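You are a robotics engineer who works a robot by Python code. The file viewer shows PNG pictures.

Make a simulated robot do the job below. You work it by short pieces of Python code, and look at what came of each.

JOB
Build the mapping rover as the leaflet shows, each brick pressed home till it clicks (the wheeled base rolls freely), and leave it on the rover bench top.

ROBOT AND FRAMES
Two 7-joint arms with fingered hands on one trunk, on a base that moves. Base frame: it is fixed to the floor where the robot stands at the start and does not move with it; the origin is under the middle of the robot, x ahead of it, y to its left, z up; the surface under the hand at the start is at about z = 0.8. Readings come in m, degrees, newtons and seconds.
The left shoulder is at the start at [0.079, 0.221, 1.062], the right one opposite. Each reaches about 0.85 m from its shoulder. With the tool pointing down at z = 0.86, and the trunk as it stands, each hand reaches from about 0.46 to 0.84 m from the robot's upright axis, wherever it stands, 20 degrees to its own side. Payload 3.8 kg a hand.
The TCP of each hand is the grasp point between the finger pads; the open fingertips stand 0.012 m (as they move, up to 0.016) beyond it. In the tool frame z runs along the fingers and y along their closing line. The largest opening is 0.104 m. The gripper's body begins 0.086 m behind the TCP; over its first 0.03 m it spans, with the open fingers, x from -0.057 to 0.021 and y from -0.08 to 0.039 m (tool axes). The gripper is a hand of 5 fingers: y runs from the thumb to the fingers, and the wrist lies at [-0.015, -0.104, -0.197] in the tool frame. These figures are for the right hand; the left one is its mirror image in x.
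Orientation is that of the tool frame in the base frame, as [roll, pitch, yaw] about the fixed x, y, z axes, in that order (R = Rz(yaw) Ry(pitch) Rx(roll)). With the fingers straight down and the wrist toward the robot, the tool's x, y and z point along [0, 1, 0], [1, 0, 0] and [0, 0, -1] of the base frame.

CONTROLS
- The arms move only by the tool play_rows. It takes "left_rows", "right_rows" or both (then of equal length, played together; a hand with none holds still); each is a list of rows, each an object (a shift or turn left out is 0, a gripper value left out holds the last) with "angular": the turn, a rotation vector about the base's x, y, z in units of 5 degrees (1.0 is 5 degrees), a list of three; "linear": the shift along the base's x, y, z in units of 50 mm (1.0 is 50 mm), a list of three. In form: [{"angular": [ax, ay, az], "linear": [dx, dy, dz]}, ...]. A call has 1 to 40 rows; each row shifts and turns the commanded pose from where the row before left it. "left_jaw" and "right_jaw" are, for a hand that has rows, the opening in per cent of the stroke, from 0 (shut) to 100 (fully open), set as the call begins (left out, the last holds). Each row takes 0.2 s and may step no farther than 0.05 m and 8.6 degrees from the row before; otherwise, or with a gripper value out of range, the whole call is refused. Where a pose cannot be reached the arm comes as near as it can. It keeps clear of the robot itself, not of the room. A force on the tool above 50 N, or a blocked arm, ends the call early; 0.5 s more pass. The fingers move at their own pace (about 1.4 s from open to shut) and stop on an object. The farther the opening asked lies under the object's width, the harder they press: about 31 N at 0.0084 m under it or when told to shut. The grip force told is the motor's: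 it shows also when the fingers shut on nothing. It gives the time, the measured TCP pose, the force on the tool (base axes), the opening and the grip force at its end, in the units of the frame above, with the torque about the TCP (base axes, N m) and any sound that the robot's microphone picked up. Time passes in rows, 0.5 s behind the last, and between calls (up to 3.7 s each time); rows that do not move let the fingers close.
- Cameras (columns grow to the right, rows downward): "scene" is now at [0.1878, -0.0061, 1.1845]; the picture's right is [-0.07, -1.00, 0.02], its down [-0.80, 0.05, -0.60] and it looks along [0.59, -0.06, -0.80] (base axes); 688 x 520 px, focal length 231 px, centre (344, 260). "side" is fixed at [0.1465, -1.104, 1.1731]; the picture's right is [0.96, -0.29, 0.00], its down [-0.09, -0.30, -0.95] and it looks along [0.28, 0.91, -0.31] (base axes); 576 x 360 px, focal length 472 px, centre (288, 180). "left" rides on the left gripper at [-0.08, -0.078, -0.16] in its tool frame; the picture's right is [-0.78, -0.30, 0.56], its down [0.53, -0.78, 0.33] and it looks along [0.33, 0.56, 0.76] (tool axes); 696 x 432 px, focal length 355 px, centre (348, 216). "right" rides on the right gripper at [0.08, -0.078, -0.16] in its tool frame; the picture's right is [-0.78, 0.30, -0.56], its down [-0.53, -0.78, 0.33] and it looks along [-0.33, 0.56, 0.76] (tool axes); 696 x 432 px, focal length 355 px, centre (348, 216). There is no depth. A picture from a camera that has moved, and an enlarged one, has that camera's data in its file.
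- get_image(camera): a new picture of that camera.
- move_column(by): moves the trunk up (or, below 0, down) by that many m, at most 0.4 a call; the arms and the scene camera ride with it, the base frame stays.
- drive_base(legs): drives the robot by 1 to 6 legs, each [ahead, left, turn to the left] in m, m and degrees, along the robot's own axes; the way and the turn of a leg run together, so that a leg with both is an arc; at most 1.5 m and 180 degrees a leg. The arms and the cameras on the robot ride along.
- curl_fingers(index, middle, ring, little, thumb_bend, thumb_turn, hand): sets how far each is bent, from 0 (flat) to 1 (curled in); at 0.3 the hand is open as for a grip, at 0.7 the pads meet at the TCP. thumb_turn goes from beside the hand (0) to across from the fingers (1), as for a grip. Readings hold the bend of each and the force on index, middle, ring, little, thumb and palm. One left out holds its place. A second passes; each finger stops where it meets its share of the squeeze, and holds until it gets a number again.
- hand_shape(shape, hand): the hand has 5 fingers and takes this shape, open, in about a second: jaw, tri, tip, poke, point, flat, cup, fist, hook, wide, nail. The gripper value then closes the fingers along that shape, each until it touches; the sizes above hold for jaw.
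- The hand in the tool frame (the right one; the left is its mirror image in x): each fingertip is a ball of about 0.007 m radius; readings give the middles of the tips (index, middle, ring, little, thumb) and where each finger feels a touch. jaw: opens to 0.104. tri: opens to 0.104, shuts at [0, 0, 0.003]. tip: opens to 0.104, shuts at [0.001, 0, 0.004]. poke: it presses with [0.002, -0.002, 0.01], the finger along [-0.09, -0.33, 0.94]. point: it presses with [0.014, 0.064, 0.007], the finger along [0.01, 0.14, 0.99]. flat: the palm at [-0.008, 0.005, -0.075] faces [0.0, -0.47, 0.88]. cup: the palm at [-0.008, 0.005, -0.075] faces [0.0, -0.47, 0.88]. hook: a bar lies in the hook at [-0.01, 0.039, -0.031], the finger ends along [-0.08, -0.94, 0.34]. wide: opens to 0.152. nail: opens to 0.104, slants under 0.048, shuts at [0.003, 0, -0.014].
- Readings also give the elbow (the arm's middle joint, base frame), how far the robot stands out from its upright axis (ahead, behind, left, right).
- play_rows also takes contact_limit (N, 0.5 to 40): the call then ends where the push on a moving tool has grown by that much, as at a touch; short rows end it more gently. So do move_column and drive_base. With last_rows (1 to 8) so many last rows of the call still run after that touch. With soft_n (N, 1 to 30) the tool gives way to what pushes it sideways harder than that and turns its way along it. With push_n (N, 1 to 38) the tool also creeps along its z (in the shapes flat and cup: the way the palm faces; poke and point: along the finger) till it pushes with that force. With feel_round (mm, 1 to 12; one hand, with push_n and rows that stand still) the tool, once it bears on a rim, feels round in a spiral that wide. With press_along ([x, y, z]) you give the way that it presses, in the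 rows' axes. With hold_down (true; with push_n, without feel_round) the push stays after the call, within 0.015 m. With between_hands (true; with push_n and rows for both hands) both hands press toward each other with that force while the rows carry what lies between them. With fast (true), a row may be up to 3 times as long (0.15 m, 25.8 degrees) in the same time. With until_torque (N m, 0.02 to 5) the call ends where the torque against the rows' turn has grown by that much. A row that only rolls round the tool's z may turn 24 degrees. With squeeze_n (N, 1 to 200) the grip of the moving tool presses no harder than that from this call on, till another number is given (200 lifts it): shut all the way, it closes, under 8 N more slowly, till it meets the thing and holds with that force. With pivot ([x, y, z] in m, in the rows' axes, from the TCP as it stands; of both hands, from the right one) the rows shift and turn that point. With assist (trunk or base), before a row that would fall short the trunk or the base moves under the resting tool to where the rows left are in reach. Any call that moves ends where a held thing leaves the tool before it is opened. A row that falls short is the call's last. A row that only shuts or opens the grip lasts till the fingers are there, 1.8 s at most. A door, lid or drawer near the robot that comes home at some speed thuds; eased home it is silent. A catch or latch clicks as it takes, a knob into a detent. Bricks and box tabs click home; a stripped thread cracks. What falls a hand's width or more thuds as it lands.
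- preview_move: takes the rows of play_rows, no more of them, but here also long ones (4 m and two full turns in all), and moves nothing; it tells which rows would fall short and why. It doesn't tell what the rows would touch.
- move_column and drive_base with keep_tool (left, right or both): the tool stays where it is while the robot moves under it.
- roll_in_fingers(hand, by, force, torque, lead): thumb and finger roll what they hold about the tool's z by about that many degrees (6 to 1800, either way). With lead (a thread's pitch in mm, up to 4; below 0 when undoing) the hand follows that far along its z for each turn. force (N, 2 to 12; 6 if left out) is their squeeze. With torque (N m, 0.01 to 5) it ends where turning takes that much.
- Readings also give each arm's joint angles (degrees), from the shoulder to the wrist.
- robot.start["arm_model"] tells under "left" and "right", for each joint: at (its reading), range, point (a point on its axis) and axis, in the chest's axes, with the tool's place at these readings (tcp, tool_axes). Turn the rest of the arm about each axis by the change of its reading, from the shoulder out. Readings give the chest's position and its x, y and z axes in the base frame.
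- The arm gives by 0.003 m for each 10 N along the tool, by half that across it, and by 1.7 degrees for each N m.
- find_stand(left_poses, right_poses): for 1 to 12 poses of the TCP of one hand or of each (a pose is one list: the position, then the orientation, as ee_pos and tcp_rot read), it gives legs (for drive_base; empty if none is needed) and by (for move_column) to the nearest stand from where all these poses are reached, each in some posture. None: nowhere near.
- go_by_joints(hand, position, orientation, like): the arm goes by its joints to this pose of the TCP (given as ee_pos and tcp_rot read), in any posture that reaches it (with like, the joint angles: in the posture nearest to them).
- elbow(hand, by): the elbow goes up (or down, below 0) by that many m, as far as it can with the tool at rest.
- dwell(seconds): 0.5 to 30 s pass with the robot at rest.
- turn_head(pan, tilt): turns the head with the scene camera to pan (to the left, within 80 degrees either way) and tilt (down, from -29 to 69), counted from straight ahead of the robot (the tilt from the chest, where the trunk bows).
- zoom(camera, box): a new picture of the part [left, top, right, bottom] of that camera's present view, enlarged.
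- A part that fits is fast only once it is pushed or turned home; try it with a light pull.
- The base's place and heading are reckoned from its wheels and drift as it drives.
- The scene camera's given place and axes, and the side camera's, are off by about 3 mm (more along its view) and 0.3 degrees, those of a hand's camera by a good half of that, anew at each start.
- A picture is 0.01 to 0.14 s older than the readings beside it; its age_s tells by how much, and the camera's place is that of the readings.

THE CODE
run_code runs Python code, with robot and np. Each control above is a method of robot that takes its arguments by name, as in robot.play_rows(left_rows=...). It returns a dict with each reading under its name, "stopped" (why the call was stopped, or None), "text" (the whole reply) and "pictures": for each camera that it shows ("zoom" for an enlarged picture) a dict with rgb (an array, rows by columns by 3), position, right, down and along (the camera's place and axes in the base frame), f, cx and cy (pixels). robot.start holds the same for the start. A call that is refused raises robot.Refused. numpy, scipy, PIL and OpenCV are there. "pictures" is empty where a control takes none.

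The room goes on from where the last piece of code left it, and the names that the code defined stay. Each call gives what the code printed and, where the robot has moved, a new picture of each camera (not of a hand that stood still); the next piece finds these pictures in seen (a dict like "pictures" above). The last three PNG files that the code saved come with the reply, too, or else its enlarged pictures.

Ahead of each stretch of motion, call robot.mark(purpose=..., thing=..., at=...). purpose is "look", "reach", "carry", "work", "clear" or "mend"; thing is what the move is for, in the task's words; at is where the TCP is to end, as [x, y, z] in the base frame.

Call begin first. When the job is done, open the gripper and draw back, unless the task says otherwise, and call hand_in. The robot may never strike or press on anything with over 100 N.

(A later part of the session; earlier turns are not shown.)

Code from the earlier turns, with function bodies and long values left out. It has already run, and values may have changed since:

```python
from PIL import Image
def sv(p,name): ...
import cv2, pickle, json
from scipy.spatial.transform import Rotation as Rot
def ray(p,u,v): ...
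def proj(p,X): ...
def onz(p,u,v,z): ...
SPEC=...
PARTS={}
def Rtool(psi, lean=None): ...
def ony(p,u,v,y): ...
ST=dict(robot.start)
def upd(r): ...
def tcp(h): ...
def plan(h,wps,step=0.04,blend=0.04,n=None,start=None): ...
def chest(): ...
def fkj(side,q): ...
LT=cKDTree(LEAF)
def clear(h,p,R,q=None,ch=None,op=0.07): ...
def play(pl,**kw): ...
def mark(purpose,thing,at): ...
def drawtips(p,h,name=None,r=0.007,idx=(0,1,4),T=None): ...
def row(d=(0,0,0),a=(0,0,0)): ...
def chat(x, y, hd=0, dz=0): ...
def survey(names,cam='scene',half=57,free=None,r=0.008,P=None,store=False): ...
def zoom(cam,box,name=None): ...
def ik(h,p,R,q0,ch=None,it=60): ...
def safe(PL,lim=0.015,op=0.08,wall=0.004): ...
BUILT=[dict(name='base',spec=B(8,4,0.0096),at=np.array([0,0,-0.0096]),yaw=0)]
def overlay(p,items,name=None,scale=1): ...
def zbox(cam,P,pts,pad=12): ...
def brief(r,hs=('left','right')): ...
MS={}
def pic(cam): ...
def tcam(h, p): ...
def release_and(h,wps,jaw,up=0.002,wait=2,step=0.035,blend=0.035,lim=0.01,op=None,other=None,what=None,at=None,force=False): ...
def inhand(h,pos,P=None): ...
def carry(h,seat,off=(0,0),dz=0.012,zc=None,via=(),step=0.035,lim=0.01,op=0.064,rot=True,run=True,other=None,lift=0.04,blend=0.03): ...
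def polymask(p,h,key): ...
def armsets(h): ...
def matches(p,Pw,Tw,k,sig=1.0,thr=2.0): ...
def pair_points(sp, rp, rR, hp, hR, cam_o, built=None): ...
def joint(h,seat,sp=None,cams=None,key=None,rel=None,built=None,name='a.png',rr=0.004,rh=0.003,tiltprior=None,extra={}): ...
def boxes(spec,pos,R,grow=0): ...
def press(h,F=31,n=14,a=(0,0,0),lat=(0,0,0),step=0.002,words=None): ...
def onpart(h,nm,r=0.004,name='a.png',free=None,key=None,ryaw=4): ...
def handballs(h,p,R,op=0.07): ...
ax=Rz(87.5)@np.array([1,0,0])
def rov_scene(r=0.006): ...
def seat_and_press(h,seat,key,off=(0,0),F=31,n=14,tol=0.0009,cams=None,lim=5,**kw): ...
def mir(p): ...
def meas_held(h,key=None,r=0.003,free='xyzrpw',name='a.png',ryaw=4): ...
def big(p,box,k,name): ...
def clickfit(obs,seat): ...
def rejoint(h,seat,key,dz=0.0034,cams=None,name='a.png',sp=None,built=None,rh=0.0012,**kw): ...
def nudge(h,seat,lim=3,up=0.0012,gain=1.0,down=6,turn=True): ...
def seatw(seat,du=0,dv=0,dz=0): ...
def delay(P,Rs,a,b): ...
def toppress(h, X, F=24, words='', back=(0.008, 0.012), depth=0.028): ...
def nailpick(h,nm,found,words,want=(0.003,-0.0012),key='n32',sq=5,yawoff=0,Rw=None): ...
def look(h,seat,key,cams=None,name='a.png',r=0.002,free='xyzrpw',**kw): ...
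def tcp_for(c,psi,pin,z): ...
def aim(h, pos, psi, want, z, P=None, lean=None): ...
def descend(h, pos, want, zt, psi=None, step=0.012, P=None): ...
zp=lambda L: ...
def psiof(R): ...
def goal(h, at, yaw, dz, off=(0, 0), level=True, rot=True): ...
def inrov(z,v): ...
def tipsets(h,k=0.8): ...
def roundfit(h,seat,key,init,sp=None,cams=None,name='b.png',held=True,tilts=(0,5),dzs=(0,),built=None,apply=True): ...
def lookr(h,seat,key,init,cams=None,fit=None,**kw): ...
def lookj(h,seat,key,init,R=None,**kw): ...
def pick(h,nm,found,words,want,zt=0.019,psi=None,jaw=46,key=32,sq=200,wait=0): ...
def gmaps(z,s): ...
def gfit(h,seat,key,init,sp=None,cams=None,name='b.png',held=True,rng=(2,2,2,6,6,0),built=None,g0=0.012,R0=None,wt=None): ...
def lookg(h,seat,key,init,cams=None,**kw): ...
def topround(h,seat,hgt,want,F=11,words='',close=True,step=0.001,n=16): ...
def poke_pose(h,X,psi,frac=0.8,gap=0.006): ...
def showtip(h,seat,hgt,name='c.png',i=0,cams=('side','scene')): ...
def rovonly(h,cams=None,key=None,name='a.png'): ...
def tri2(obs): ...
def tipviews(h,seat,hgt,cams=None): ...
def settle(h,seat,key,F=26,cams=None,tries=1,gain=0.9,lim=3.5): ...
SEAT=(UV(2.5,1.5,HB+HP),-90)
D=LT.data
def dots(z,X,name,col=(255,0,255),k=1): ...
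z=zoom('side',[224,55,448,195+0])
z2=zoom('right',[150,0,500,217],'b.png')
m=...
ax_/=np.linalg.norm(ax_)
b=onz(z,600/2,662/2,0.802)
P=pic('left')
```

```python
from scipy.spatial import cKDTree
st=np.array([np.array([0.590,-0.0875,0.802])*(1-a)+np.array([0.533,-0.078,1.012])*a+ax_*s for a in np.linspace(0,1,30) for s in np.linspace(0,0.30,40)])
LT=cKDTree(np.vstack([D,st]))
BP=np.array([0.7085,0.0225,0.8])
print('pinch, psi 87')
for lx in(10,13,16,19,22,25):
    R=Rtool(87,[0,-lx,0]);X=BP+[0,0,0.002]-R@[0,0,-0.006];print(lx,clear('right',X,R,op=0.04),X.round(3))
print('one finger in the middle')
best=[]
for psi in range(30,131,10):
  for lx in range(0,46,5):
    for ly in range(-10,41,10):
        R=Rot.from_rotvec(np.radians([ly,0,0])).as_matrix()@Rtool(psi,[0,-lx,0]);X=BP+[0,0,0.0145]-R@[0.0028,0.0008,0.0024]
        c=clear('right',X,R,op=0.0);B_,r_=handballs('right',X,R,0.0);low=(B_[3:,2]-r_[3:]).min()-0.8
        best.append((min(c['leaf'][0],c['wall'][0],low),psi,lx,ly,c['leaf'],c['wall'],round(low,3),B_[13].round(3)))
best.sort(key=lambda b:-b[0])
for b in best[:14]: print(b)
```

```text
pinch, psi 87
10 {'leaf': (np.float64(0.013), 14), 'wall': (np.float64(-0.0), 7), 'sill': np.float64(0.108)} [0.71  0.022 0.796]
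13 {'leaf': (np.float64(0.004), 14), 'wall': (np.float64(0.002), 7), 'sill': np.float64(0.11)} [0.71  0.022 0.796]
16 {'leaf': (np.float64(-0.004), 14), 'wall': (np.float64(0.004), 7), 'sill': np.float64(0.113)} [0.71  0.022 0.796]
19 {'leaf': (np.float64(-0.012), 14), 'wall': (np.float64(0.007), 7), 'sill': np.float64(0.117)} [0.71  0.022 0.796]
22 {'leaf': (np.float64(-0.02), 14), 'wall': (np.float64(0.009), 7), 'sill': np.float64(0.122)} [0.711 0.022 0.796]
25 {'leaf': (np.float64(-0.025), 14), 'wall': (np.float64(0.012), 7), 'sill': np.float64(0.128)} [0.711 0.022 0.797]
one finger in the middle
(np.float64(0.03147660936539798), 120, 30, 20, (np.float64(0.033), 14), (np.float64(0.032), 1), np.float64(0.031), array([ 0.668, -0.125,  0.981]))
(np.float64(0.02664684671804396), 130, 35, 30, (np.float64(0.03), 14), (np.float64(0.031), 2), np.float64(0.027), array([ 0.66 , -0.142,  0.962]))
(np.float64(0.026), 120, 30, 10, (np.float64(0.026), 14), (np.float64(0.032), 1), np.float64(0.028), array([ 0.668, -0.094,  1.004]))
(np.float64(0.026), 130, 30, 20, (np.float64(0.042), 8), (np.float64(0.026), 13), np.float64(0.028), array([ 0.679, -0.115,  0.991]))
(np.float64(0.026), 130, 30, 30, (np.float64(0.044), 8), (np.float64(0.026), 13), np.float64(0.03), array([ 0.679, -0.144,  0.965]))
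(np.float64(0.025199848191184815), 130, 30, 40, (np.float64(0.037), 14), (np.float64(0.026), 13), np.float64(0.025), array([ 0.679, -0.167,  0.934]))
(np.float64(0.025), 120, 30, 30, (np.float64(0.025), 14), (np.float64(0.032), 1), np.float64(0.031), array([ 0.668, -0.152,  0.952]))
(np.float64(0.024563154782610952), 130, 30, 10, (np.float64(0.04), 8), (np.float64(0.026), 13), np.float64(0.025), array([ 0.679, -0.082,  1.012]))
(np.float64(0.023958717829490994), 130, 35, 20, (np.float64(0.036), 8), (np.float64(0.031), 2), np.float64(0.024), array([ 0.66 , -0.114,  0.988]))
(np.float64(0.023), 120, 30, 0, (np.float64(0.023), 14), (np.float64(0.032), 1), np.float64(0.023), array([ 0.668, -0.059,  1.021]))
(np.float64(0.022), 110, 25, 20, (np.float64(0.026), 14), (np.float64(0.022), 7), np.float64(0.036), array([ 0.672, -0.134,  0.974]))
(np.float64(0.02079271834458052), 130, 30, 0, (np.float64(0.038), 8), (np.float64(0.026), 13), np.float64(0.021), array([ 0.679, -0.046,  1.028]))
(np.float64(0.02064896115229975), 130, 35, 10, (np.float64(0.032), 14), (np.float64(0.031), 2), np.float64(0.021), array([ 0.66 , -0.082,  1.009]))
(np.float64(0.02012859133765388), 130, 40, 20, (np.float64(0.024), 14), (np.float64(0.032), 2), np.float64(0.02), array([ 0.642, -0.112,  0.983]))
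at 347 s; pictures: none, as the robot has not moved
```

```python
TIP=np.array([0.0028,0.0008,0.0024])
def dragpose(X,psi,lx,ly):
    R=Rot.from_rotvec(np.radians([ly,0,0])).as_matrix()@Rtool(psi,[0,-lx,0]);return X-R@TIP,R
def trystand(x,y,hd,dz,ori,n=8):
    ch=chat(x,y,hd,dz);C0,R0=chest();p,R=tcp('right');p=ch[0]+ch[1]@(R0.T@(p-C0));R=ch[1]@R0.T@R;q=np.array(ST['right_joint angles'])
    A=dragpose(np.array([0.68,-0.24,0.85]),*ori);B=dragpose(BP+[0,0,0.0145],*ori)
    P_,R_=plan('right',[A],n=n,start=(p,R))
    for p,R in zip(P_,R_): q,e=ik('right',p,R,q,ch)
    for a in np.linspace(0,1,6): q,e=ik('right',A[0]*(1-a)+B[0]*a,B[1],q,ch)
    c=clear('right',*B,q,ch,0.0);el=ch[0]+ch[1]@fkj('right',q)[2][3];return e,c,q,el
out=[]
for ori in[(120,30,20),(125,32,30),(130,32,40),(110,25,25)]:
  for x,y,hd in[(0.08,-0.12,0),(0.08,-0.2,0),(0.07,-0.15,12),(0.07,-0.22,12),(0.05,-0.18,24),(0.05,-0.25,24),(0.04,-0.25,35)]:
    for dz in(0,-0.12):
        e,c,q,el=trystand(x,y,hd,dz,ori)
        if e<0.002: print(ori,(x,y,hd,dz),'leaf',float(c['leaf'][0]),c['leaf'][1],'wall',float(c['wall'][0]),'sill',float(c['sill']),q.round(0),el.round(2))
```

```text
(120, 30, 20) (0.08, -0.12, 0, -0.12) leaf 0.033 14 wall 0.032 sill 0.12 [ 71.   1. -47.  64.  73. -64. -89.] [ 0.41 -0.33  0.92]
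(120, 30, 20) (0.08, -0.2, 0, -0.12) leaf 0.033 14 wall 0.032 sill 0.12 [ 77. -12. -49.  46.  71. -58. -90.] [ 0.42 -0.34  0.95]
(120, 30, 20) (0.07, -0.15, 12, 0) leaf 0.006 18 wall 0.032 sill 0.12 [  58.    2.  -40.   39.   77.  -52. -111.] [ 0.39 -0.3   1.04]
(120, 30, 20) (0.07, -0.15, 12, -0.12) leaf 0.033 14 wall 0.032 sill 0.12 [ 66.  14. -42.  74.  70. -63. -81.] [ 0.44 -0.35  0.9 ]
(120, 30, 20) (0.07, -0.22, 12, -0.12) leaf 0.033 14 wall 0.032 sill 0.12 [ 72.   3. -46.  61.  67. -59. -81.] [ 0.45 -0.36  0.92]
(120, 30, 20) (0.05, -0.18, 24, 0) leaf 0.022 18 wall 0.032 sill 0.12 [  53.   14.  -36.   48.   76.  -51. -103.] [ 0.41 -0.32  1.02]
(120, 30, 20) (0.05, -0.18, 24, -0.12) leaf 0.033 14 wall 0.032 sill 0.12 [ 62.  26. -37.  80.  71. -61. -77.] [ 0.46 -0.37  0.9 ]
(120, 30, 20) (0.05, -0.25, 24, 0) leaf 0.006 18 wall 0.032 sill 0.12 [  67.   -2.  -35.   18.   79.  -46. -116.] [ 0.41 -0.3   1.08]
(120, 30, 20) (0.05, -0.25, 24, -0.12) leaf 0.033 14 wall 0.032 sill 0.12 [ 69.  16. -41.  68.  66. -59. -77.] [ 0.46 -0.37  0.91]
(120, 30, 20) (0.04, -0.25, 35, 0) leaf 0.032 17 wall 0.032 sill 0.12 [ 53.  19. -33.  48.  74. -47. -98.] [ 0.43 -0.34  1.02]
(120, 30, 20) (0.04, -0.25, 35, -0.12) leaf 0.033 14 wall 0.032 sill 0.12 [ 61.  33. -35.  80.  69. -58. -71.] [ 0.48 -0.39  0.91]
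(125, 32, 30) (0.08, -0.12, 0, -0.12) leaf 0.029 14 wall 0.031 sill 0.144 [ 66.   3. -44.  66.  78. -60. -99.] [ 0.4  -0.34  0.9 ]
(125, 32, 30) (0.08, -0.2, 0, -0.12) leaf 0.029 14 wall 0.031 sill 0.144 [  72.   -9.  -46.   51.   77.  -55. -100.] [ 0.41 -0.35  0.93]
(125, 32, 30) (0.07, -0.15, 12, 0) leaf 0.024 18 wall 0.031 sill 0.144 [  55.    2.  -35.   39.   85.  -52. -124.] [ 0.38 -0.3   1.02]
(125, 32, 30) (0.07, -0.15, 12, -0.12) leaf 0.029 14 wall 0.031 sill 0.144 [ 61.  16. -39.  76.  76. -58. -91.] [ 0.43 -0.36  0.88]
(125, 32, 30) (0.07, -0.22, 12, -0.12) leaf 0.029 14 wall 0.031 sill 0.144 [ 67.   6. -43.  65.  73. -54. -91.] [ 0.44 -0.38  0.9 ]
(125, 32, 30) (0.05, -0.18, 24, 0) leaf 0.029 14 wall 0.031 sill 0.144 [  50.   14.  -31.   49.   84.  -49. -118.] [ 0.4  -0.33  1.01]
(125, 32, 30) (0.05, -0.18, 24, -0.12) leaf 0.029 14 wall 0.031 sill 0.144 [ 57.  28. -34.  82.  77. -55. -87.] [ 0.44 -0.38  0.88]
(125, 32, 30) (0.05, -0.25, 24, 0) leaf 0.029 14 wall 0.031 sill 0.144 [  61.    1.  -31.   25.   86.  -45. -127.] [ 0.4  -0.32  1.05]
(125, 32, 30) (0.05, -0.25, 24, -0.12) leaf 0.029 14 wall 0.031 sill 0.144 [ 64.  18. -38.  71.  72. -53. -86.] [ 0.45 -0.39  0.9 ]
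(125, 32, 30) (0.04, -0.25, 35, 0) leaf 0.029 14 wall 0.031 sill 0.144 [  48.   19.  -28.   50.   83.  -44. -113.] [ 0.42 -0.36  1.01]
(125, 32, 30) (0.04, -0.25, 35, -0.12) leaf 0.029 14 wall 0.031 sill 0.144 [ 56.  35. -32.  82.  75. -51. -81.] [ 0.47 -0.4   0.89]
(130, 32, 40) (0.08, -0.12, 0, -0.12) leaf 0.031 14 wall 0.031 sill 0.168 [  63.    3.  -40.   65.   86.  -60. -111.] [ 0.39 -0.34  0.89]
(130, 32, 40) (0.08, -0.2, 0, -0.12) leaf 0.031 14 wall 0.031 sill 0.168 [  68.   -9.  -43.   51.   84.  -54. -113.] [ 0.4  -0.36  0.91]
(130, 32, 40) (0.07, -0.15, 12, 0) leaf 0.031 14 wall 0.031 sill 0.168 [  55.    1.  -30.   32.   94.  -56. -141.] [ 0.38 -0.3   1.03]
(130, 32, 40) (0.07, -0.15, 12, -0.12) leaf 0.031 14 wall 0.031 sill 0.168 [  58.   16.  -35.   75.   85.  -56. -104.] [ 0.42 -0.37  0.87]
(130, 32, 40) (0.07, -0.22, 12, -0.12) leaf 0.031 14 wall 0.031 sill 0.168 [  63.    6.  -39.   65.   81.  -52. -104.] [ 0.43 -0.38  0.89]
(130, 32, 40) (0.05, -0.18, 24, 0) leaf 0.031 14 wall 0.031 sill 0.168 [  48.   12.  -25.   44.   94.  -52. -134.] [ 0.39 -0.33  1.  ]
(130, 32, 40) (0.05, -0.18, 24, -0.12) leaf 0.031 14 wall 0.031 sill 0.168 [  53.   28.  -30.   81.   86.  -53. -100.] [ 0.43 -0.39  0.87]
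(130, 32, 40) (0.05, -0.25, 24, 0) leaf 0.031 14 wall 0.031 sill 0.158 [  65.   -2.  -23.   11.   97.  -50. -150.] [ 0.41 -0.31  1.07]
(130, 32, 40) (0.05, -0.25, 24, -0.12) leaf 0.031 14 wall 0.031 sill 0.168 [  60.   18.  -34.   71.   81.  -50. -100.] [ 0.44 -0.4   0.88]
(130, 32, 40) (0.04, -0.25, 35, 0) leaf 0.031 14 wall 0.031 sill 0.168 [  46.   17.  -22.   46.   93.  -47. -130.] [ 0.41 -0.35  1.  ]
(130, 32, 40) (0.04, -0.25, 35, -0.12) leaf 0.031 14 wall 0.031 sill 0.168 [ 51.  34. -27.  82.  85. -47. -95.] [ 0.46 -0.41  0.88]
(110, 25, 25) (0.08, -0.12, 0, -0.12) leaf 0.025 14 wall 0.022 sill 0.141 [ 67.   2. -43.  64.  78. -60. -84.] [ 0.41 -0.33  0.9 ]
(110, 25, 25) (0.08, -0.2, 0, -0.12) leaf 0.025 14 wall 0.022 sill 0.141 [ 73. -10. -46.  49.  76. -54. -86.] [ 0.41 -0.35  0.93]
(110, 25, 25) (0.07, -0.15, 12, 0) leaf 0.021 18 wall 0.022 sill 0.141 [  57.    1.  -35.   36.   86.  -51. -111.] [ 0.39 -0.3   1.03]
(110, 25, 25) (0.07, -0.15, 12, -0.12) leaf 0.025 14 wall 0.022 sill 0.141 [ 62.  15. -39.  75.  76. -57. -77.] [ 0.43 -0.36  0.89]
(110, 25, 25) (0.07, -0.22, 12, -0.12) leaf 0.025 14 wall 0.022 sill 0.141 [ 68.   5. -42.  63.  72. -54. -76.] [ 0.44 -0.37  0.91]
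(110, 25, 25) (0.05, -0.18, 24, 0) leaf 0.025 14 wall 0.022 sill 0.141 [  51.   13.  -31.   46.   85.  -49. -104.] [ 0.4  -0.32  1.01]
(110, 25, 25) (0.05, -0.18, 24, -0.12) leaf 0.025 14 wall 0.022 sill 0.141 [ 58.  28. -34.  80.  77. -55. -72.] [ 0.45 -0.38  0.89]
(110, 25, 25) (0.05, -0.25, 24, 0) leaf 0.023 18 wall 0.022 sill 0.139 [  66.   -2.  -29.   16.   88.  -45. -118.] [ 0.41 -0.31  1.07]
(110, 25, 25) (0.05, -0.25, 24, -0.12) leaf 0.025 14 wall 0.022 sill 0.141 [ 64.  17. -37.  69.  72. -52. -72.] [ 0.45 -0.39  0.9 ]
(110, 25, 25) (0.04, -0.25, 35, 0) leaf 0.025 14 wall 0.022 sill 0.141 [ 50.  19. -28.  48.  83. -44. -99.] [ 0.42 -0.35  1.01]
(110, 25, 25) (0.04, -0.25, 35, -0.12) leaf 0.025 14 wall 0.022 sill 0.141 [ 57.  34. -32.  81.  75. -50. -66.] [ 0.47 -0.4   0.9 ]
at 347 s; pictures: none, as the robot has not moved
```

```python
S=pic('side');z=zoom('side',[0,150,336,360],'a.png');print(ST['stands out'])
for uv in[(135,262),(128,220),(105,160),(110,345)]: print(uv,[ony(S,*uv,y).round(3) for y in(-0.22,-0.26)])
z=zoom('scene',[200,400,480,520],'b.png')
for tgt in[((0.04,-0.16,22),(125,32,30)),((0.04,-0.14,22),(125,32,30)),((0.052,-0.13,15),(125,32,30)),((0.03,-0.17,30),(125,32,30)),((0.04,-0.16,22),(120,31,24))]:
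    e,c,q,el=trystand(*tgt[0],0,tgt[1]);print(tgt,round(e,4),c,q.round(0),el.round(3))
```

```text
[0.552, 0.363, 0.333, 0.552]
(135, 262) [array([ 0.099, -0.22 ,  0.73 ]), array([ 0.101, -0.26 ,  0.75 ])]
(128, 220) [array([ 0.095, -0.22 ,  0.82 ]), array([ 0.098, -0.26 ,  0.836])]
(105, 160) [array([ 0.068, -0.22 ,  0.941]), array([ 0.071, -0.26 ,  0.951])]
(110, 345) [array([ 0.033, -0.22 ,  0.55 ]), array([ 0.038, -0.26 ,  0.579])]
((0.04, -0.16, 22), (125, 32, 30)) 0.0 {'leaf': (np.float64(0.028), 18), 'wall': (np.float64(0.031), 2), 'sill': np.float64(0.144)} [  52.   12.  -31.   44.   86.  -52. -122.] [ 0.386 -0.311  1.016]
((0.04, -0.14, 22), (125, 32, 30)) 0.0001 {'leaf': (np.float64(0.027), 18), 'wall': (np.float64(0.031), 2), 'sill': np.float64(0.144)} [  50.   15.  -30.   48.   86.  -53. -121.] [ 0.383 -0.308  1.01 ]
((0.052, -0.13, 15), (125, 32, 30)) 0.0 {'leaf': (np.float64(0.019), 18), 'wall': (np.float64(0.031), 2), 'sill': np.float64(0.144)} [  54.    7.  -33.   40.   86.  -54. -125.] [ 0.378 -0.294  1.022]
((0.03, -0.17, 30), (125, 32, 30)) 0.0 {'leaf': (np.float64(0.029), 14), 'wall': (np.float64(0.031), 2), 'sill': np.float64(0.144)} [  46.   22.  -27.   53.   86.  -50. -117.] [ 0.394 -0.327  1.003]
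((0.04, -0.16, 22), (120, 31, 24)) 0.0 {'leaf': (np.float64(0.021), 18), 'wall': (np.float64(0.032), 1), 'sill': np.float64(0.132)} [  53.   13.  -33.   45.   81.  -50. -112.] [ 0.389 -0.31   1.02 ]
at 347 s; pictures: a.png, b.png
```

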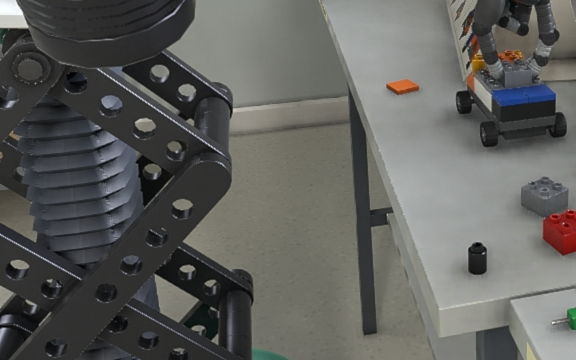

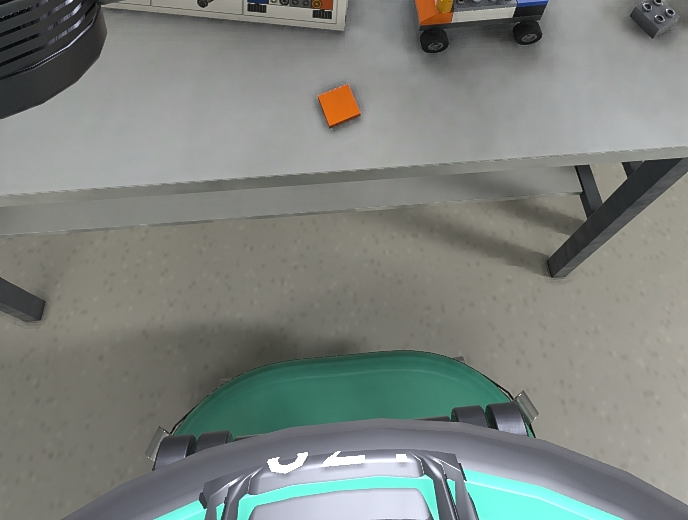

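```python
t,Rt=tcp('left')
r=release_and('left',[(t+[0,0,0.04],None),([0.372,-0.14,0.928],Rtool(-8)),([0.39,0.05,0.925],Rtool(-20)),([0.39,0.17,0.92],Rtool(-30))],42,up=0.0012,wait=2,what=('clear','grey 2x2 brick'),blend=0.025)
mark('reach','black 2x2 plate',BP+[0,0,0.016])
r=upd(robot.hand_shape(shape='poke',hand='right'));MS[('right','poke')]=MS[('right','tri')];MS[('right','nail')]=MS[('right','tri')];brief(r)
print(r['left_elbow'],r['right_elbow'],r['robot x, y, heading'])
z=zoom('side',[318,136,414,196],'a.png');o=survey(['bplate'],cam='side',half=48,free='xyw');overlay(o['bplate'][3],[(SPEC['p22'],o['bplate'][0],o['bplate'][1])],'b.png');
```

```text
left rows 18 leaf (0.044, 1, 6) wall (0.289, 5) sill 0.275 ikerr 0.0002 q [ 75.  89. -84. 123.  78. -42.   7.]
hand gap 0.045
['every row is in reach']
SAFE
t 351.7 stopped: None
  left [0.3918, 0.1715, 0.918] [-179.7, -0.1, 60.0] F [0.4, 0.7, 0.2] T [0.01, -0.01, 0.0] open 0.0449 grip 0.0 [0.1, 0.0, 0.0, 0.0, 0.0, 0.0] q [71.2, 88.7, -80.4, 122.4, 77.4, -41.5, 6.9] touch None
t 353.3 stopped: None
  left [0.3917, 0.1711, 0.9181] [-179.7, -0.1, 60.0] F [-0.3, -0.4, 0.2] T [0.01, -0.04, 0.01] open 0.0449 grip 0.2 [0.0, 0.1, 0.0, 0.0, 0.0, 0.1] q [71.2, 88.6, -80.4, 122.4, 77.3, -41.5, 7.1] touch None
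  right [0.4494, -0.4701, 0.9144] [-179.5, 0.3, 134.9] F [-0.3, -0.3, -0.3] T [-0.02, -0.01, -0.01] open 0.0001 grip 0.1 [0.0, 0.0, 0.1, 0.1, 0.0, 0.1] q [23.5, 64.3, -14.8, 97.3, 86.0, -66.8, -34.6] touch None
[0.0276, 0.3912, 1.1852] [0.0635, -0.5999, 1.0804] [-0.0389, -0.1196, 0.2]
side bplate [0.7021 0.0228 0.8   ] d mm [-6.4  0.3  0. ] yaw 2.1 5.1 0.17
at 353 s; pictures: scene, right, left, side, a.png, b.png
```

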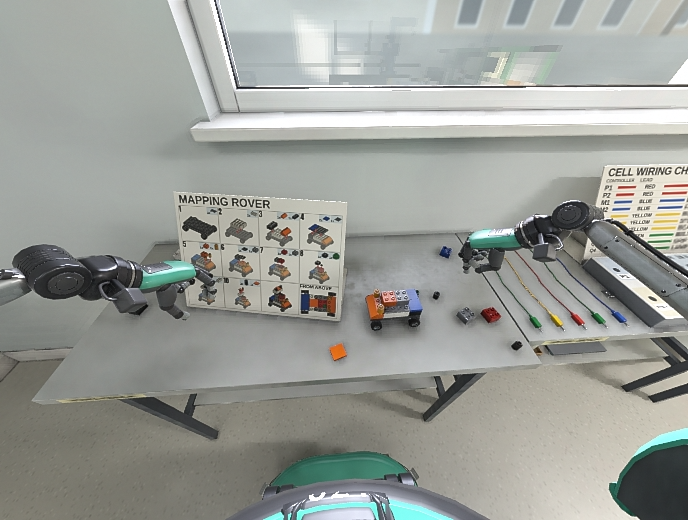

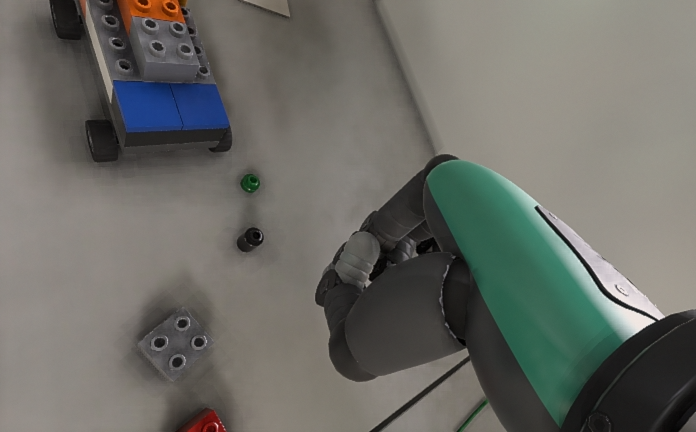

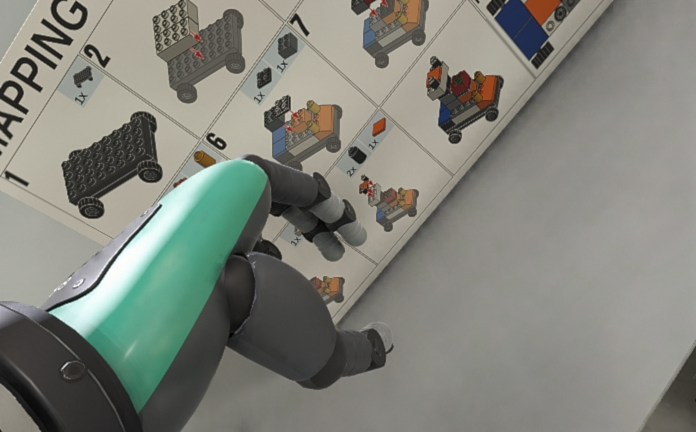

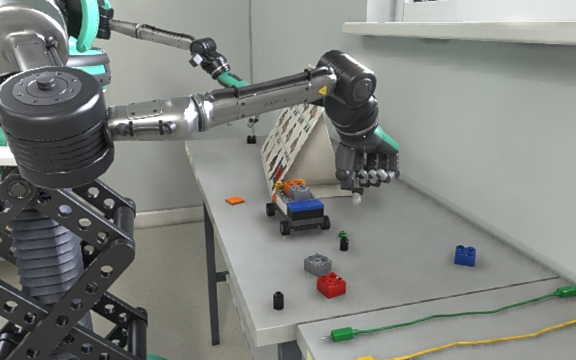

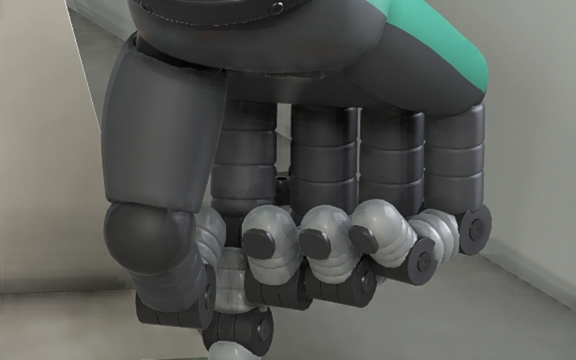

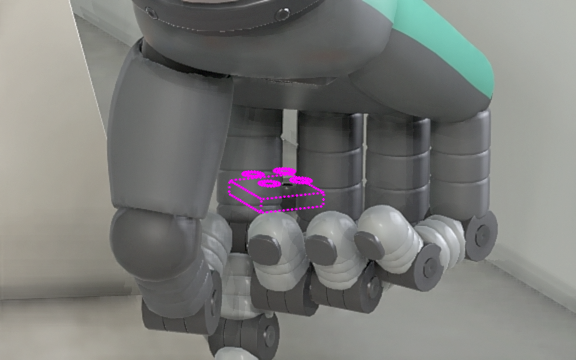

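```python
mark('reach','black 2x2 plate',[0.633,-0.281,0.914])
r=upd(robot.drive_base(legs=[[0.074,-0.057,24]]));brief(r);print(r['robot x, y, heading'],r['left_elbow'],r['right_elbow'],r['right_fingertips'][0],r['stands out'])
```

```text
t 355.6 stopped: None
  left [0.3214, 0.2811, 0.9186] [-179.9, -0.1, 84.1] F [0.0, -0.1, -0.8] T [-0.01, -0.04, 0.0] open 0.0449 grip 0.0 [0.0, 0.0, 0.0, 0.0, 0.0, 0.0] q [71.2, 88.6, -80.4, 122.4, 77.3, -41.5, 7.1] touch None
  right [0.6346, -0.2815, 0.9142] [-179.4, 0.4, 158.7] F [0.3, -0.6, -0.1] T [-0.02, 0.02, 0.0] open 0.0001 grip 0.2 [0.1, 0.0, 0.0, 0.0, 0.1, 0.0] q [23.5, 64.3, -14.8, 97.2, 86.0, -66.8, -34.6] touch None
[0.0443, -0.1595, 24.1] [-0.1029, 0.3384, 1.1879] [0.3348, -0.5594, 1.0829] [0.0018, 0.0008, 0.0027] [0.553, 0.386, 0.578, 0.552]
at 356 s; pictures: scene, right, left, side
```

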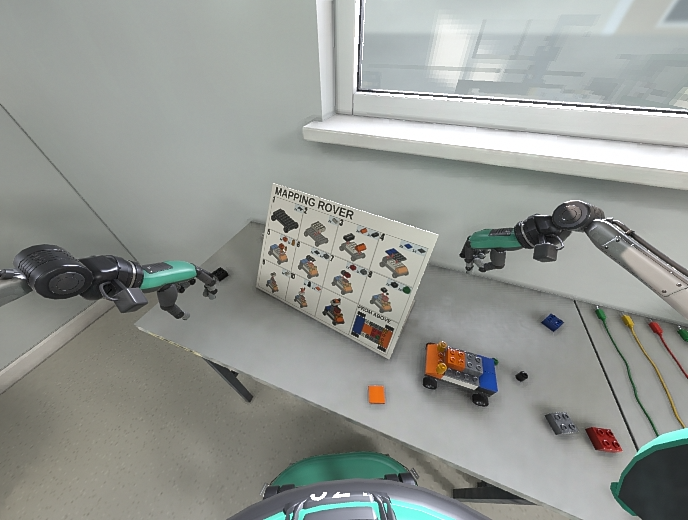

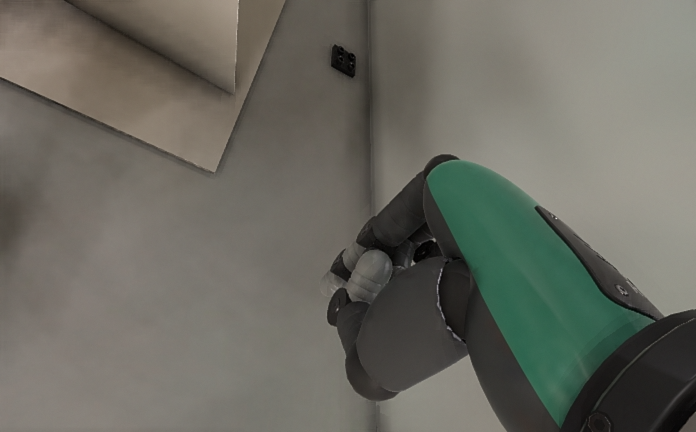

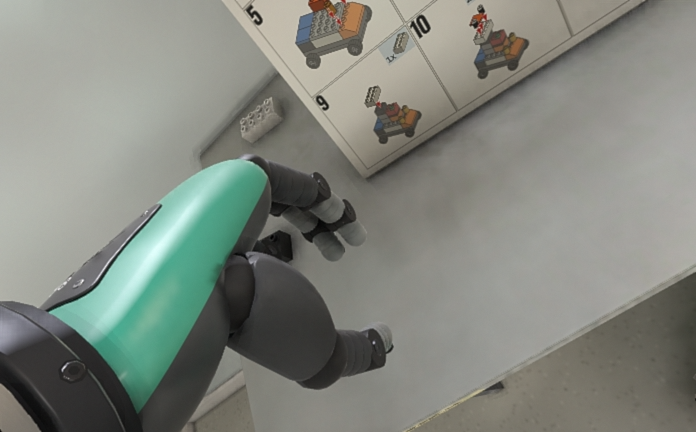

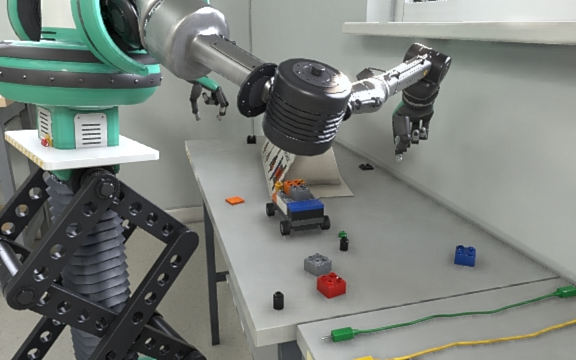

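```python
P=pic('right');print('foot corner',onz(P,215,173,0.802),'strut foot',onz(P,235,95,0.802),'wall foot',onz(P,372,100,0.8),onz(P,375,200,0.8))
print(onz(P,343,60,0.806));o=onpart('right','bplate',r=0.006,name='a.png',free='xyw',ryaw=8)
BPn=o[0];ORI=(125,32,30)
A=dragpose(np.array([0.693,-0.17,0.85]),*ORI);B=dragpose(BPn+[0,-0.03,0.035],*ORI);C=dragpose(BPn+[0,0,0.0145],*ORI)
PL=dict(right=plan('right',[A,B,C],0.025,0.02));safe(PL,op=0.0)
q=ST['right_joint angles'];ch=chest()
for p,R in zip(*PL['right']):
    q,e=ik('right',p,R,q);c=clear('right',p,R,q,op=0.0);print(p.round(3),(ch[0]+ch[1]@fkj('right',q)[2][3]).round(3),float(c['leaf'][0]),c['leaf'][1],float(c['wall'][0]),c['wall'][1],float(c['sill']))
z=zoom('scene',[400,180,688,398],'b.png')
```

```text
foot corner [ 0.5847 -0.1746  0.802 ] strut foot [ 0.5904 -0.0906  0.802 ] wall foot [ 0.7526 -0.0156  0.8   ] [ 0.7531 -0.1528  0.8   ]
[0.7052 0.0171 0.806 ]
right bplate [0.7079 0.0186 0.8   ] yaw -2.7 in tool [ 42.6 307.2 109.5] inl 0.5
right rows 28 leaf (0.03, 14, 28) wall (0.032, 2) sill 0.035 ikerr 0.0001 q [  49.   16.  -30.   49.   86.  -51. -120.]
hand gap 0.351
['every row is in reach']
SAFE
[ 0.635 -0.282  0.914] [ 0.333 -0.557  1.08 ] 0.124 8 0.058 9 0.035
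[ 0.635 -0.281  0.914] [ 0.333 -0.557  1.079] 0.123 8 0.058 9 0.036
[ 0.636 -0.278  0.912] [ 0.333 -0.556  1.078] 0.122 8 0.058 9 0.037
[ 0.639 -0.274  0.91 ] [ 0.333 -0.554  1.075] 0.121 8 0.059 9 0.039
[ 0.641 -0.269  0.907] [ 0.333 -0.552  1.071] 0.119 8 0.059 9 0.041
[ 0.645 -0.263  0.904] [ 0.333 -0.549  1.066] 0.117 8 0.06 9 0.045
[ 0.648 -0.256  0.9  ] [ 0.333 -0.546  1.061] 0.115 8 0.059 7 0.048
[ 0.652 -0.248  0.896] [ 0.333 -0.541  1.055] 0.114 8 0.058 7 0.053
[ 0.656 -0.241  0.892] [ 0.333 -0.537  1.049] 0.113 8 0.057 7 0.057
[ 0.66  -0.233  0.888] [ 0.333 -0.532  1.044] 0.113 8 0.056 7 0.062
[ 0.664 -0.226  0.884] [ 0.334 -0.526  1.038] 0.111 0 0.055 7 0.067
[ 0.668 -0.219  0.88 ] [ 0.335 -0.52   1.032] 0.108 5 0.055 7 0.072
[ 0.672 -0.211  0.876] [ 0.336 -0.514  1.026] 0.104 5 0.054 7 0.077
[ 0.676 -0.204  0.872] [ 0.337 -0.506  1.021] 0.1 5 0.054 7 0.083
[ 0.68  -0.196  0.867] [ 0.339 -0.499  1.016] 0.097 5 0.054 7 0.089
[ 0.684 -0.189  0.863] [ 0.341 -0.491  1.011] 0.093 5 0.053 7 0.095
[ 0.688 -0.181  0.859] [ 0.343 -0.482  1.007] 0.09 5 0.053 1 0.102
[ 0.692 -0.173  0.855] [ 0.346 -0.472  1.003] 0.088 5 0.049 2 0.108
[ 0.695 -0.156  0.852] [ 0.351 -0.46   1.001] 0.084 5 0.046 2 0.112
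[ 0.698 -0.132  0.85 ] [ 0.358 -0.444  0.999] 0.075 5 0.043 2 0.114
[ 0.7   -0.108  0.848] [ 0.364 -0.428  0.998] 0.067 8 0.041 2 0.116
[ 0.702 -0.084  0.845] [ 0.37  -0.411  0.998] 0.06 8 0.039 2 0.118
[ 0.704 -0.06   0.843] [ 0.376 -0.393  0.999] 0.057 8 0.037 2 0.12
[ 0.707 -0.037  0.841] [ 0.381 -0.375  1.001] 0.055 8 0.034 2 0.121
[ 0.708 -0.017  0.838] [ 0.385 -0.357  1.004] 0.053 8 0.033 2 0.124
[ 0.709 -0.002  0.831] [ 0.387 -0.343  1.006] 0.045 14 0.032 2 0.131
[0.709 0.009 0.824] [ 0.388 -0.331  1.007] 0.037 14 0.032 2 0.138
[0.709 0.015 0.82 ] [ 0.388 -0.324  1.009] 0.032 14 0.032 2 0.142
[0.709 0.018 0.818] [ 0.388 -0.322  1.009] 0.03 14 0.032 2 0.144
at 356 s; pictures: scene, side, a.png, b.png
```

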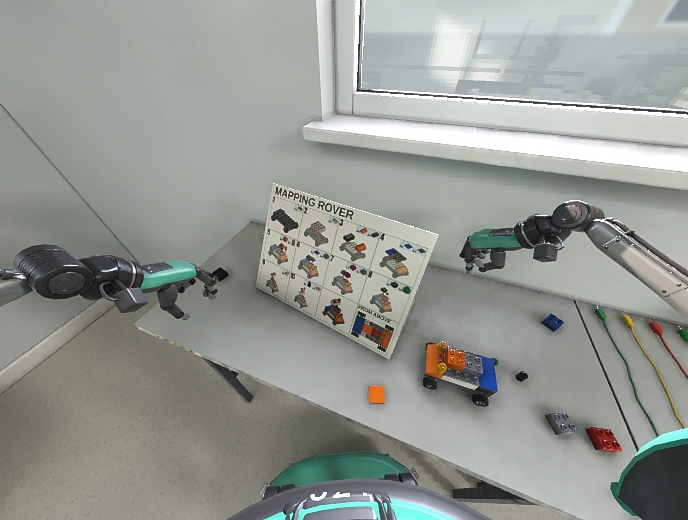

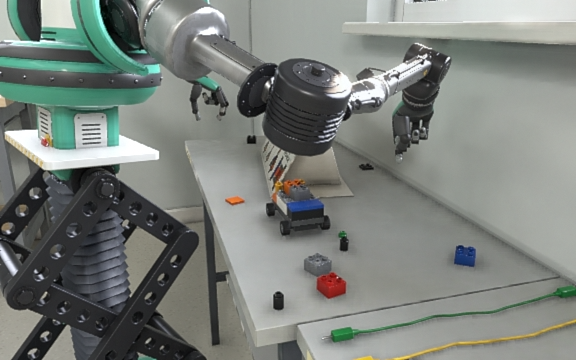

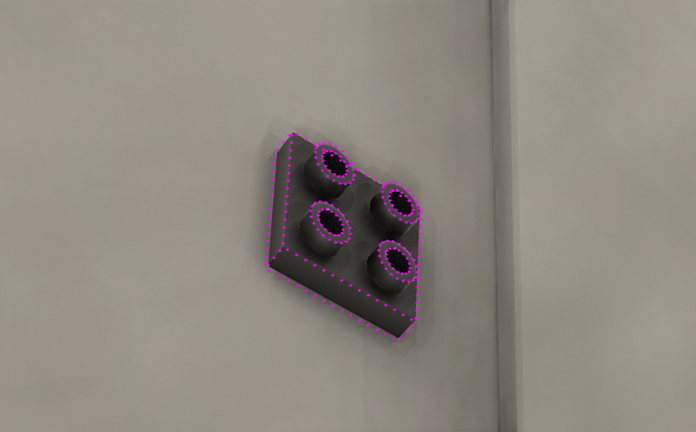

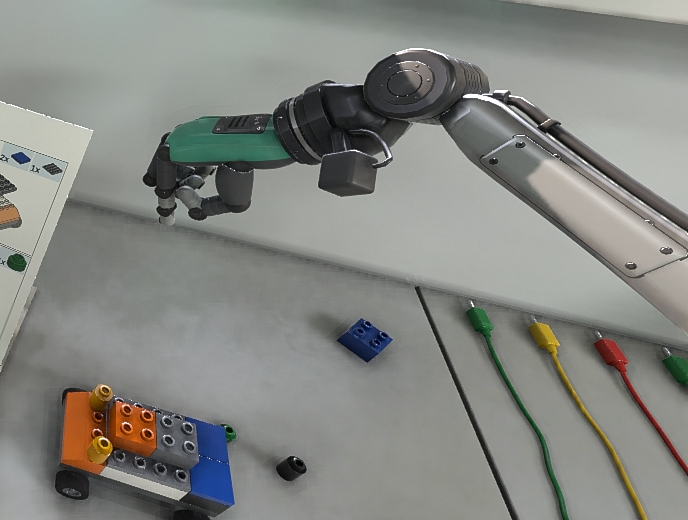

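```python
B=dragpose(BPn+[-0.003,-0.055,0.036],*ORI);mark('reach','black 2x2 plate',C[0])
r=play(dict(right=plan('right',[A,B],0.028,0.025)));brief(r,['right']);print(r['right_elbow'],r['right_fingertips'][0])
PARTS['bplate'].update(pos=BPn,yaw=-2.7);o=onpart('right','bplate',r=0.005,name='a.png',free='xyw',ryaw=4)
print(clear('right',*tcp('right'),ST['right_joint angles'],op=0.0));z=zoom('scene',[380,180,610,354],'b.png')
```

```text
t 360.3 stopped: None
  right [0.7057, -0.0376, 0.8393] [168.7, 41.5, -157.8] F [0.0, -0.1, 0.3] T [0.0, -0.02, -0.02] open 0.0001 grip 0.0 [0.0, 0.0, 0.0, 0.0, 0.0, 0.0] q [42.7, 24.7, -26.3, 62.2, 86.4, -55.4, -115.0] touch None
[0.3774, -0.3721, 0.9999] [0.0018, 0.0008, 0.0027]
right bplate [0.7105 0.0224 0.8   ] yaw -2.7 in tool [ 6.8 43.5 57.2] inl 0.48
{'leaf': (np.float64(0.054), 8), 'wall': (np.float64(0.035), 2), 'sill': np.float64(0.123)}
at 360 s; pictures: scene, right, side, a.png, b.png
```

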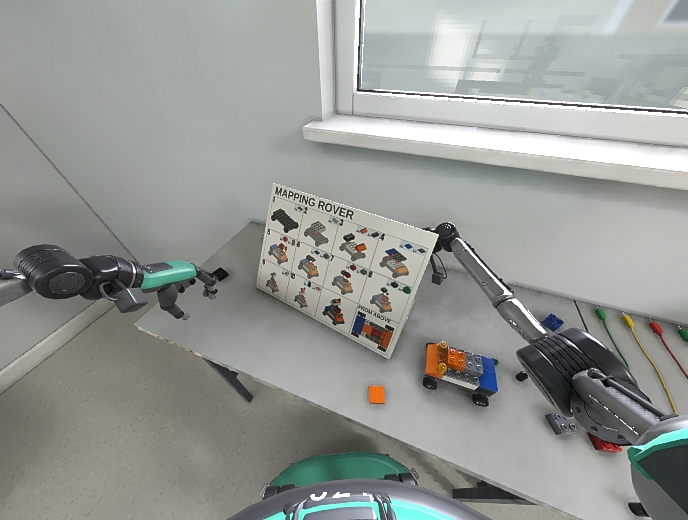

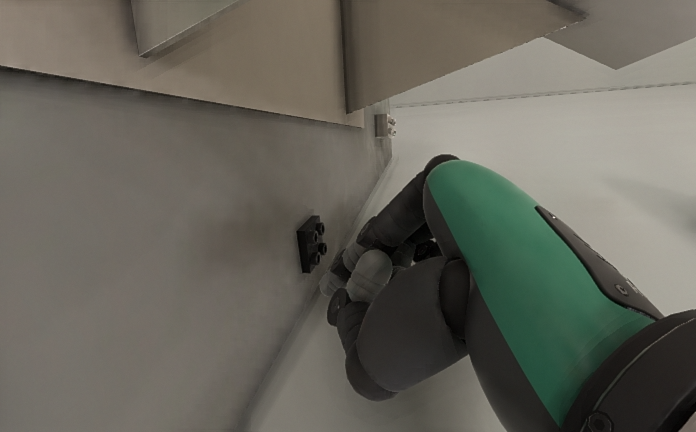

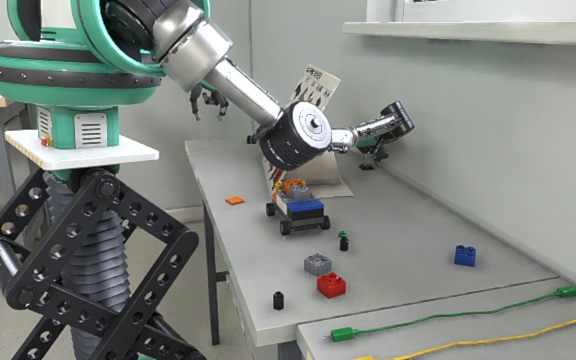

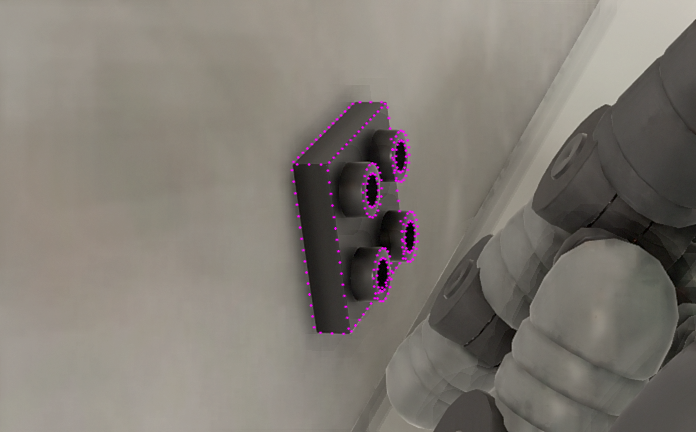

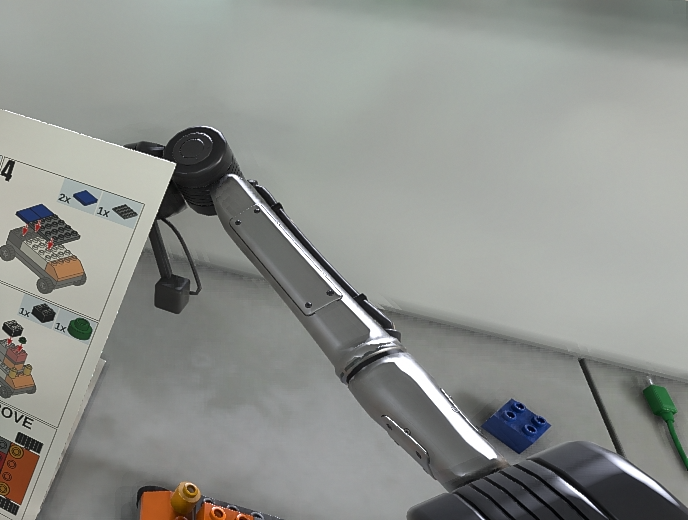

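```python
TIP=np.array([0.0018,0.0008,0.0027]);BPn=np.array([0.7098,0.0212,0.8])
C=dragpose(BPn+[0,0,0.0245],*ORI);PL=dict(right=plan('right',[(C[0]+[0,-0.01,0.007],C[1]),C],0.016,0.008));safe(PL,op=0.0)
r=play(PL);brief(r,['right']);print(r['right_elbow'])
PARTS['bplate'].update(pos=BPn);o=onpart('right','bplate',r=0.004,name='a.png',free='xyw',ryaw=2,key=None)
P=pic('right');t,Rt=tcam('right',P);print('tip - plate',((t+Rt@TIP-o[0])*1000).round(1))
z=zbox('right',P,[o[0],o[0]+[0,0,0.03]],30);drawtips(z,'right','b.png',T=[t+Rt@TIP,o[0]+[0,0,0.0245]],idx=(0,1),r=0.0065)
zs=zoom('side',[318,130,414,190],'c.png')
```

```text
right rows 5 leaf (0.033, 17, 5) wall (0.031, 2) sill 0.123 ikerr 0.0002 q [  49.   16.  -29.   50.   84.  -52. -118.]
hand gap 0.348
['every row is in reach']
SAFE
t 361.7 stopped: None
  right [0.7114, 0.0216, 0.8281] [168.6, 41.4, -158.5] F [-0.5, 1.1, 0.1] T [0.01, 0.03, 0.02] open 0.0001 grip 0.1 [0.0, 0.1, 0.0, 0.0, 0.0, 0.0] q [49.2, 15.7, -28.7, 49.9, 83.9, -51.9, -117.7] touch None
[0.3905, -0.3205, 1.0106]
right bplate [0.7127 0.0253 0.8   ] yaw -2.5 in tool [19.2 -1.4 22.7] inl 0.5
tip - plate [ 0.5 -1.8 26.5]
at 362 s; pictures: scene, right, side, a.png, b.png, c.png
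```

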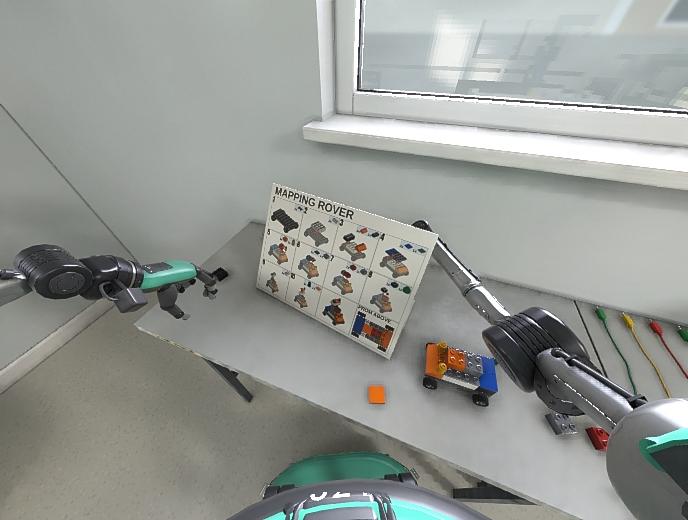

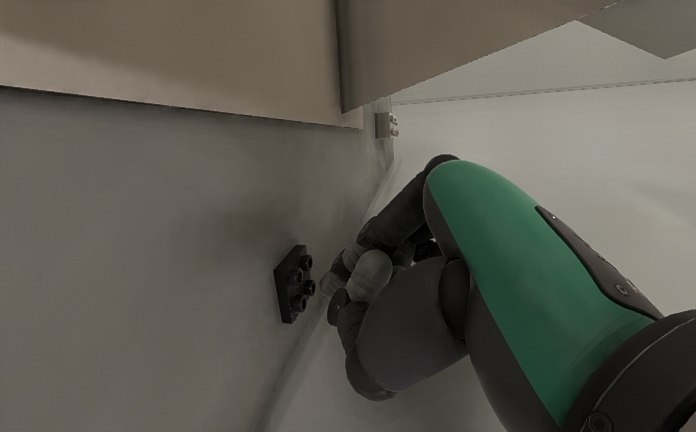

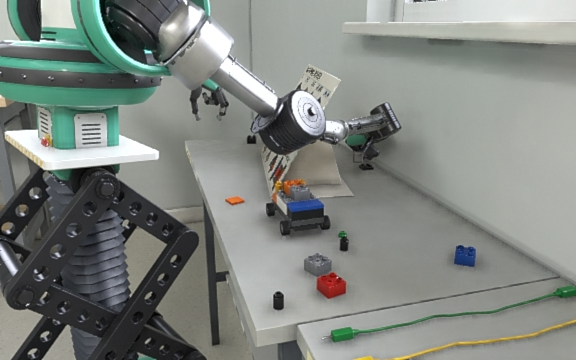

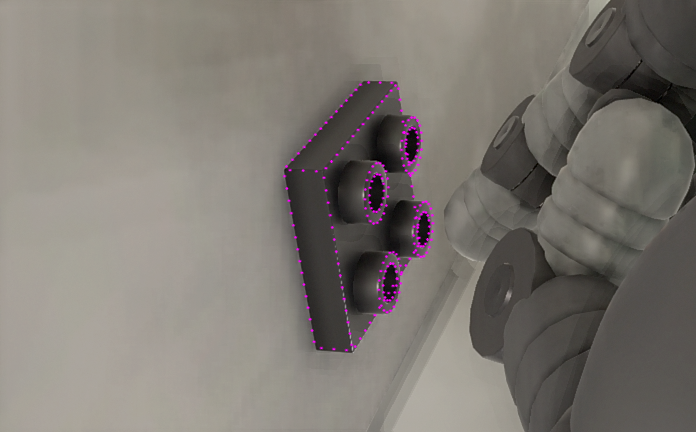

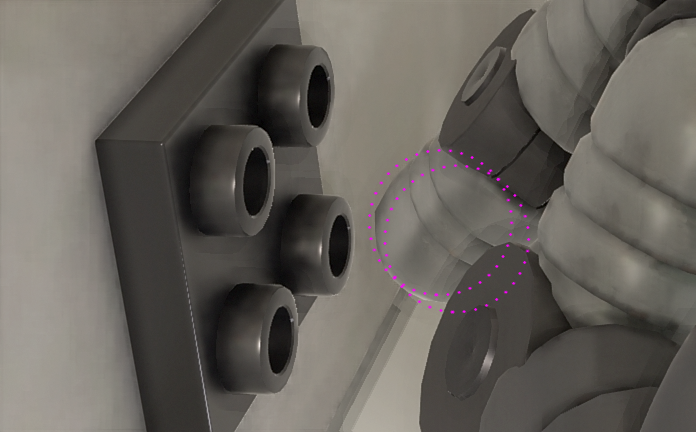

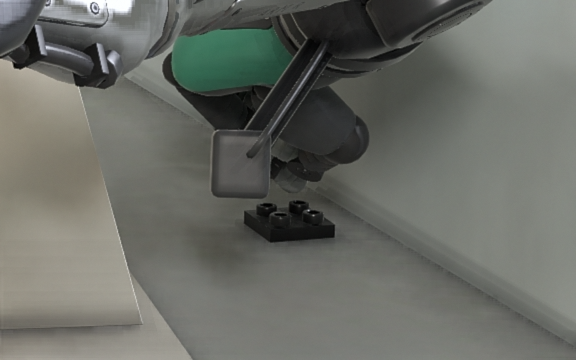

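```python
mark('reach','black 2x2 plate',tcp('right')[0]-[0,0,0.012])
r=upd(robot.play_rows(right_rows=[row([0,0.0003,-0.003])]*2+[row([0,0,-0.0012])]*9,contact_limit=2.5));brief(r,['right'])
o=onpart('right','bplate',r=0.004,name='a.png',free='xyw',ryaw=2,key=None);zs=zoom('side',[318,130,414,190],'c.png')
```

```text
t 364.2 stopped: stopped in row 10 (right hand): the force on the tool changed by as much as was asked; the commanded pose now lies on the row's line, as far along as the tool got
  right [0.7097, 0.0211, 0.8166] [168.6, 41.4, -158.5] F [0.4, -1.2, 0.6] T [0.01, 0.01, 0.04] open 0.0001 grip 0.0 [0.9, 0.0, 0.1, 0.0, 0.1, 0.0] q [49.0, 14.9, -28.2, 47.8, 84.4, -51.5, -120.0] touch [[0.0044, 0.0024, 0.0108], None, None, None, None]
right bplate [0.7114 0.0242 0.8   ] yaw -3.1 in tool [11.2 -0.3 13.4] inl 0.28
at 364 s; pictures: scene, right, side, a.png, c.png
```

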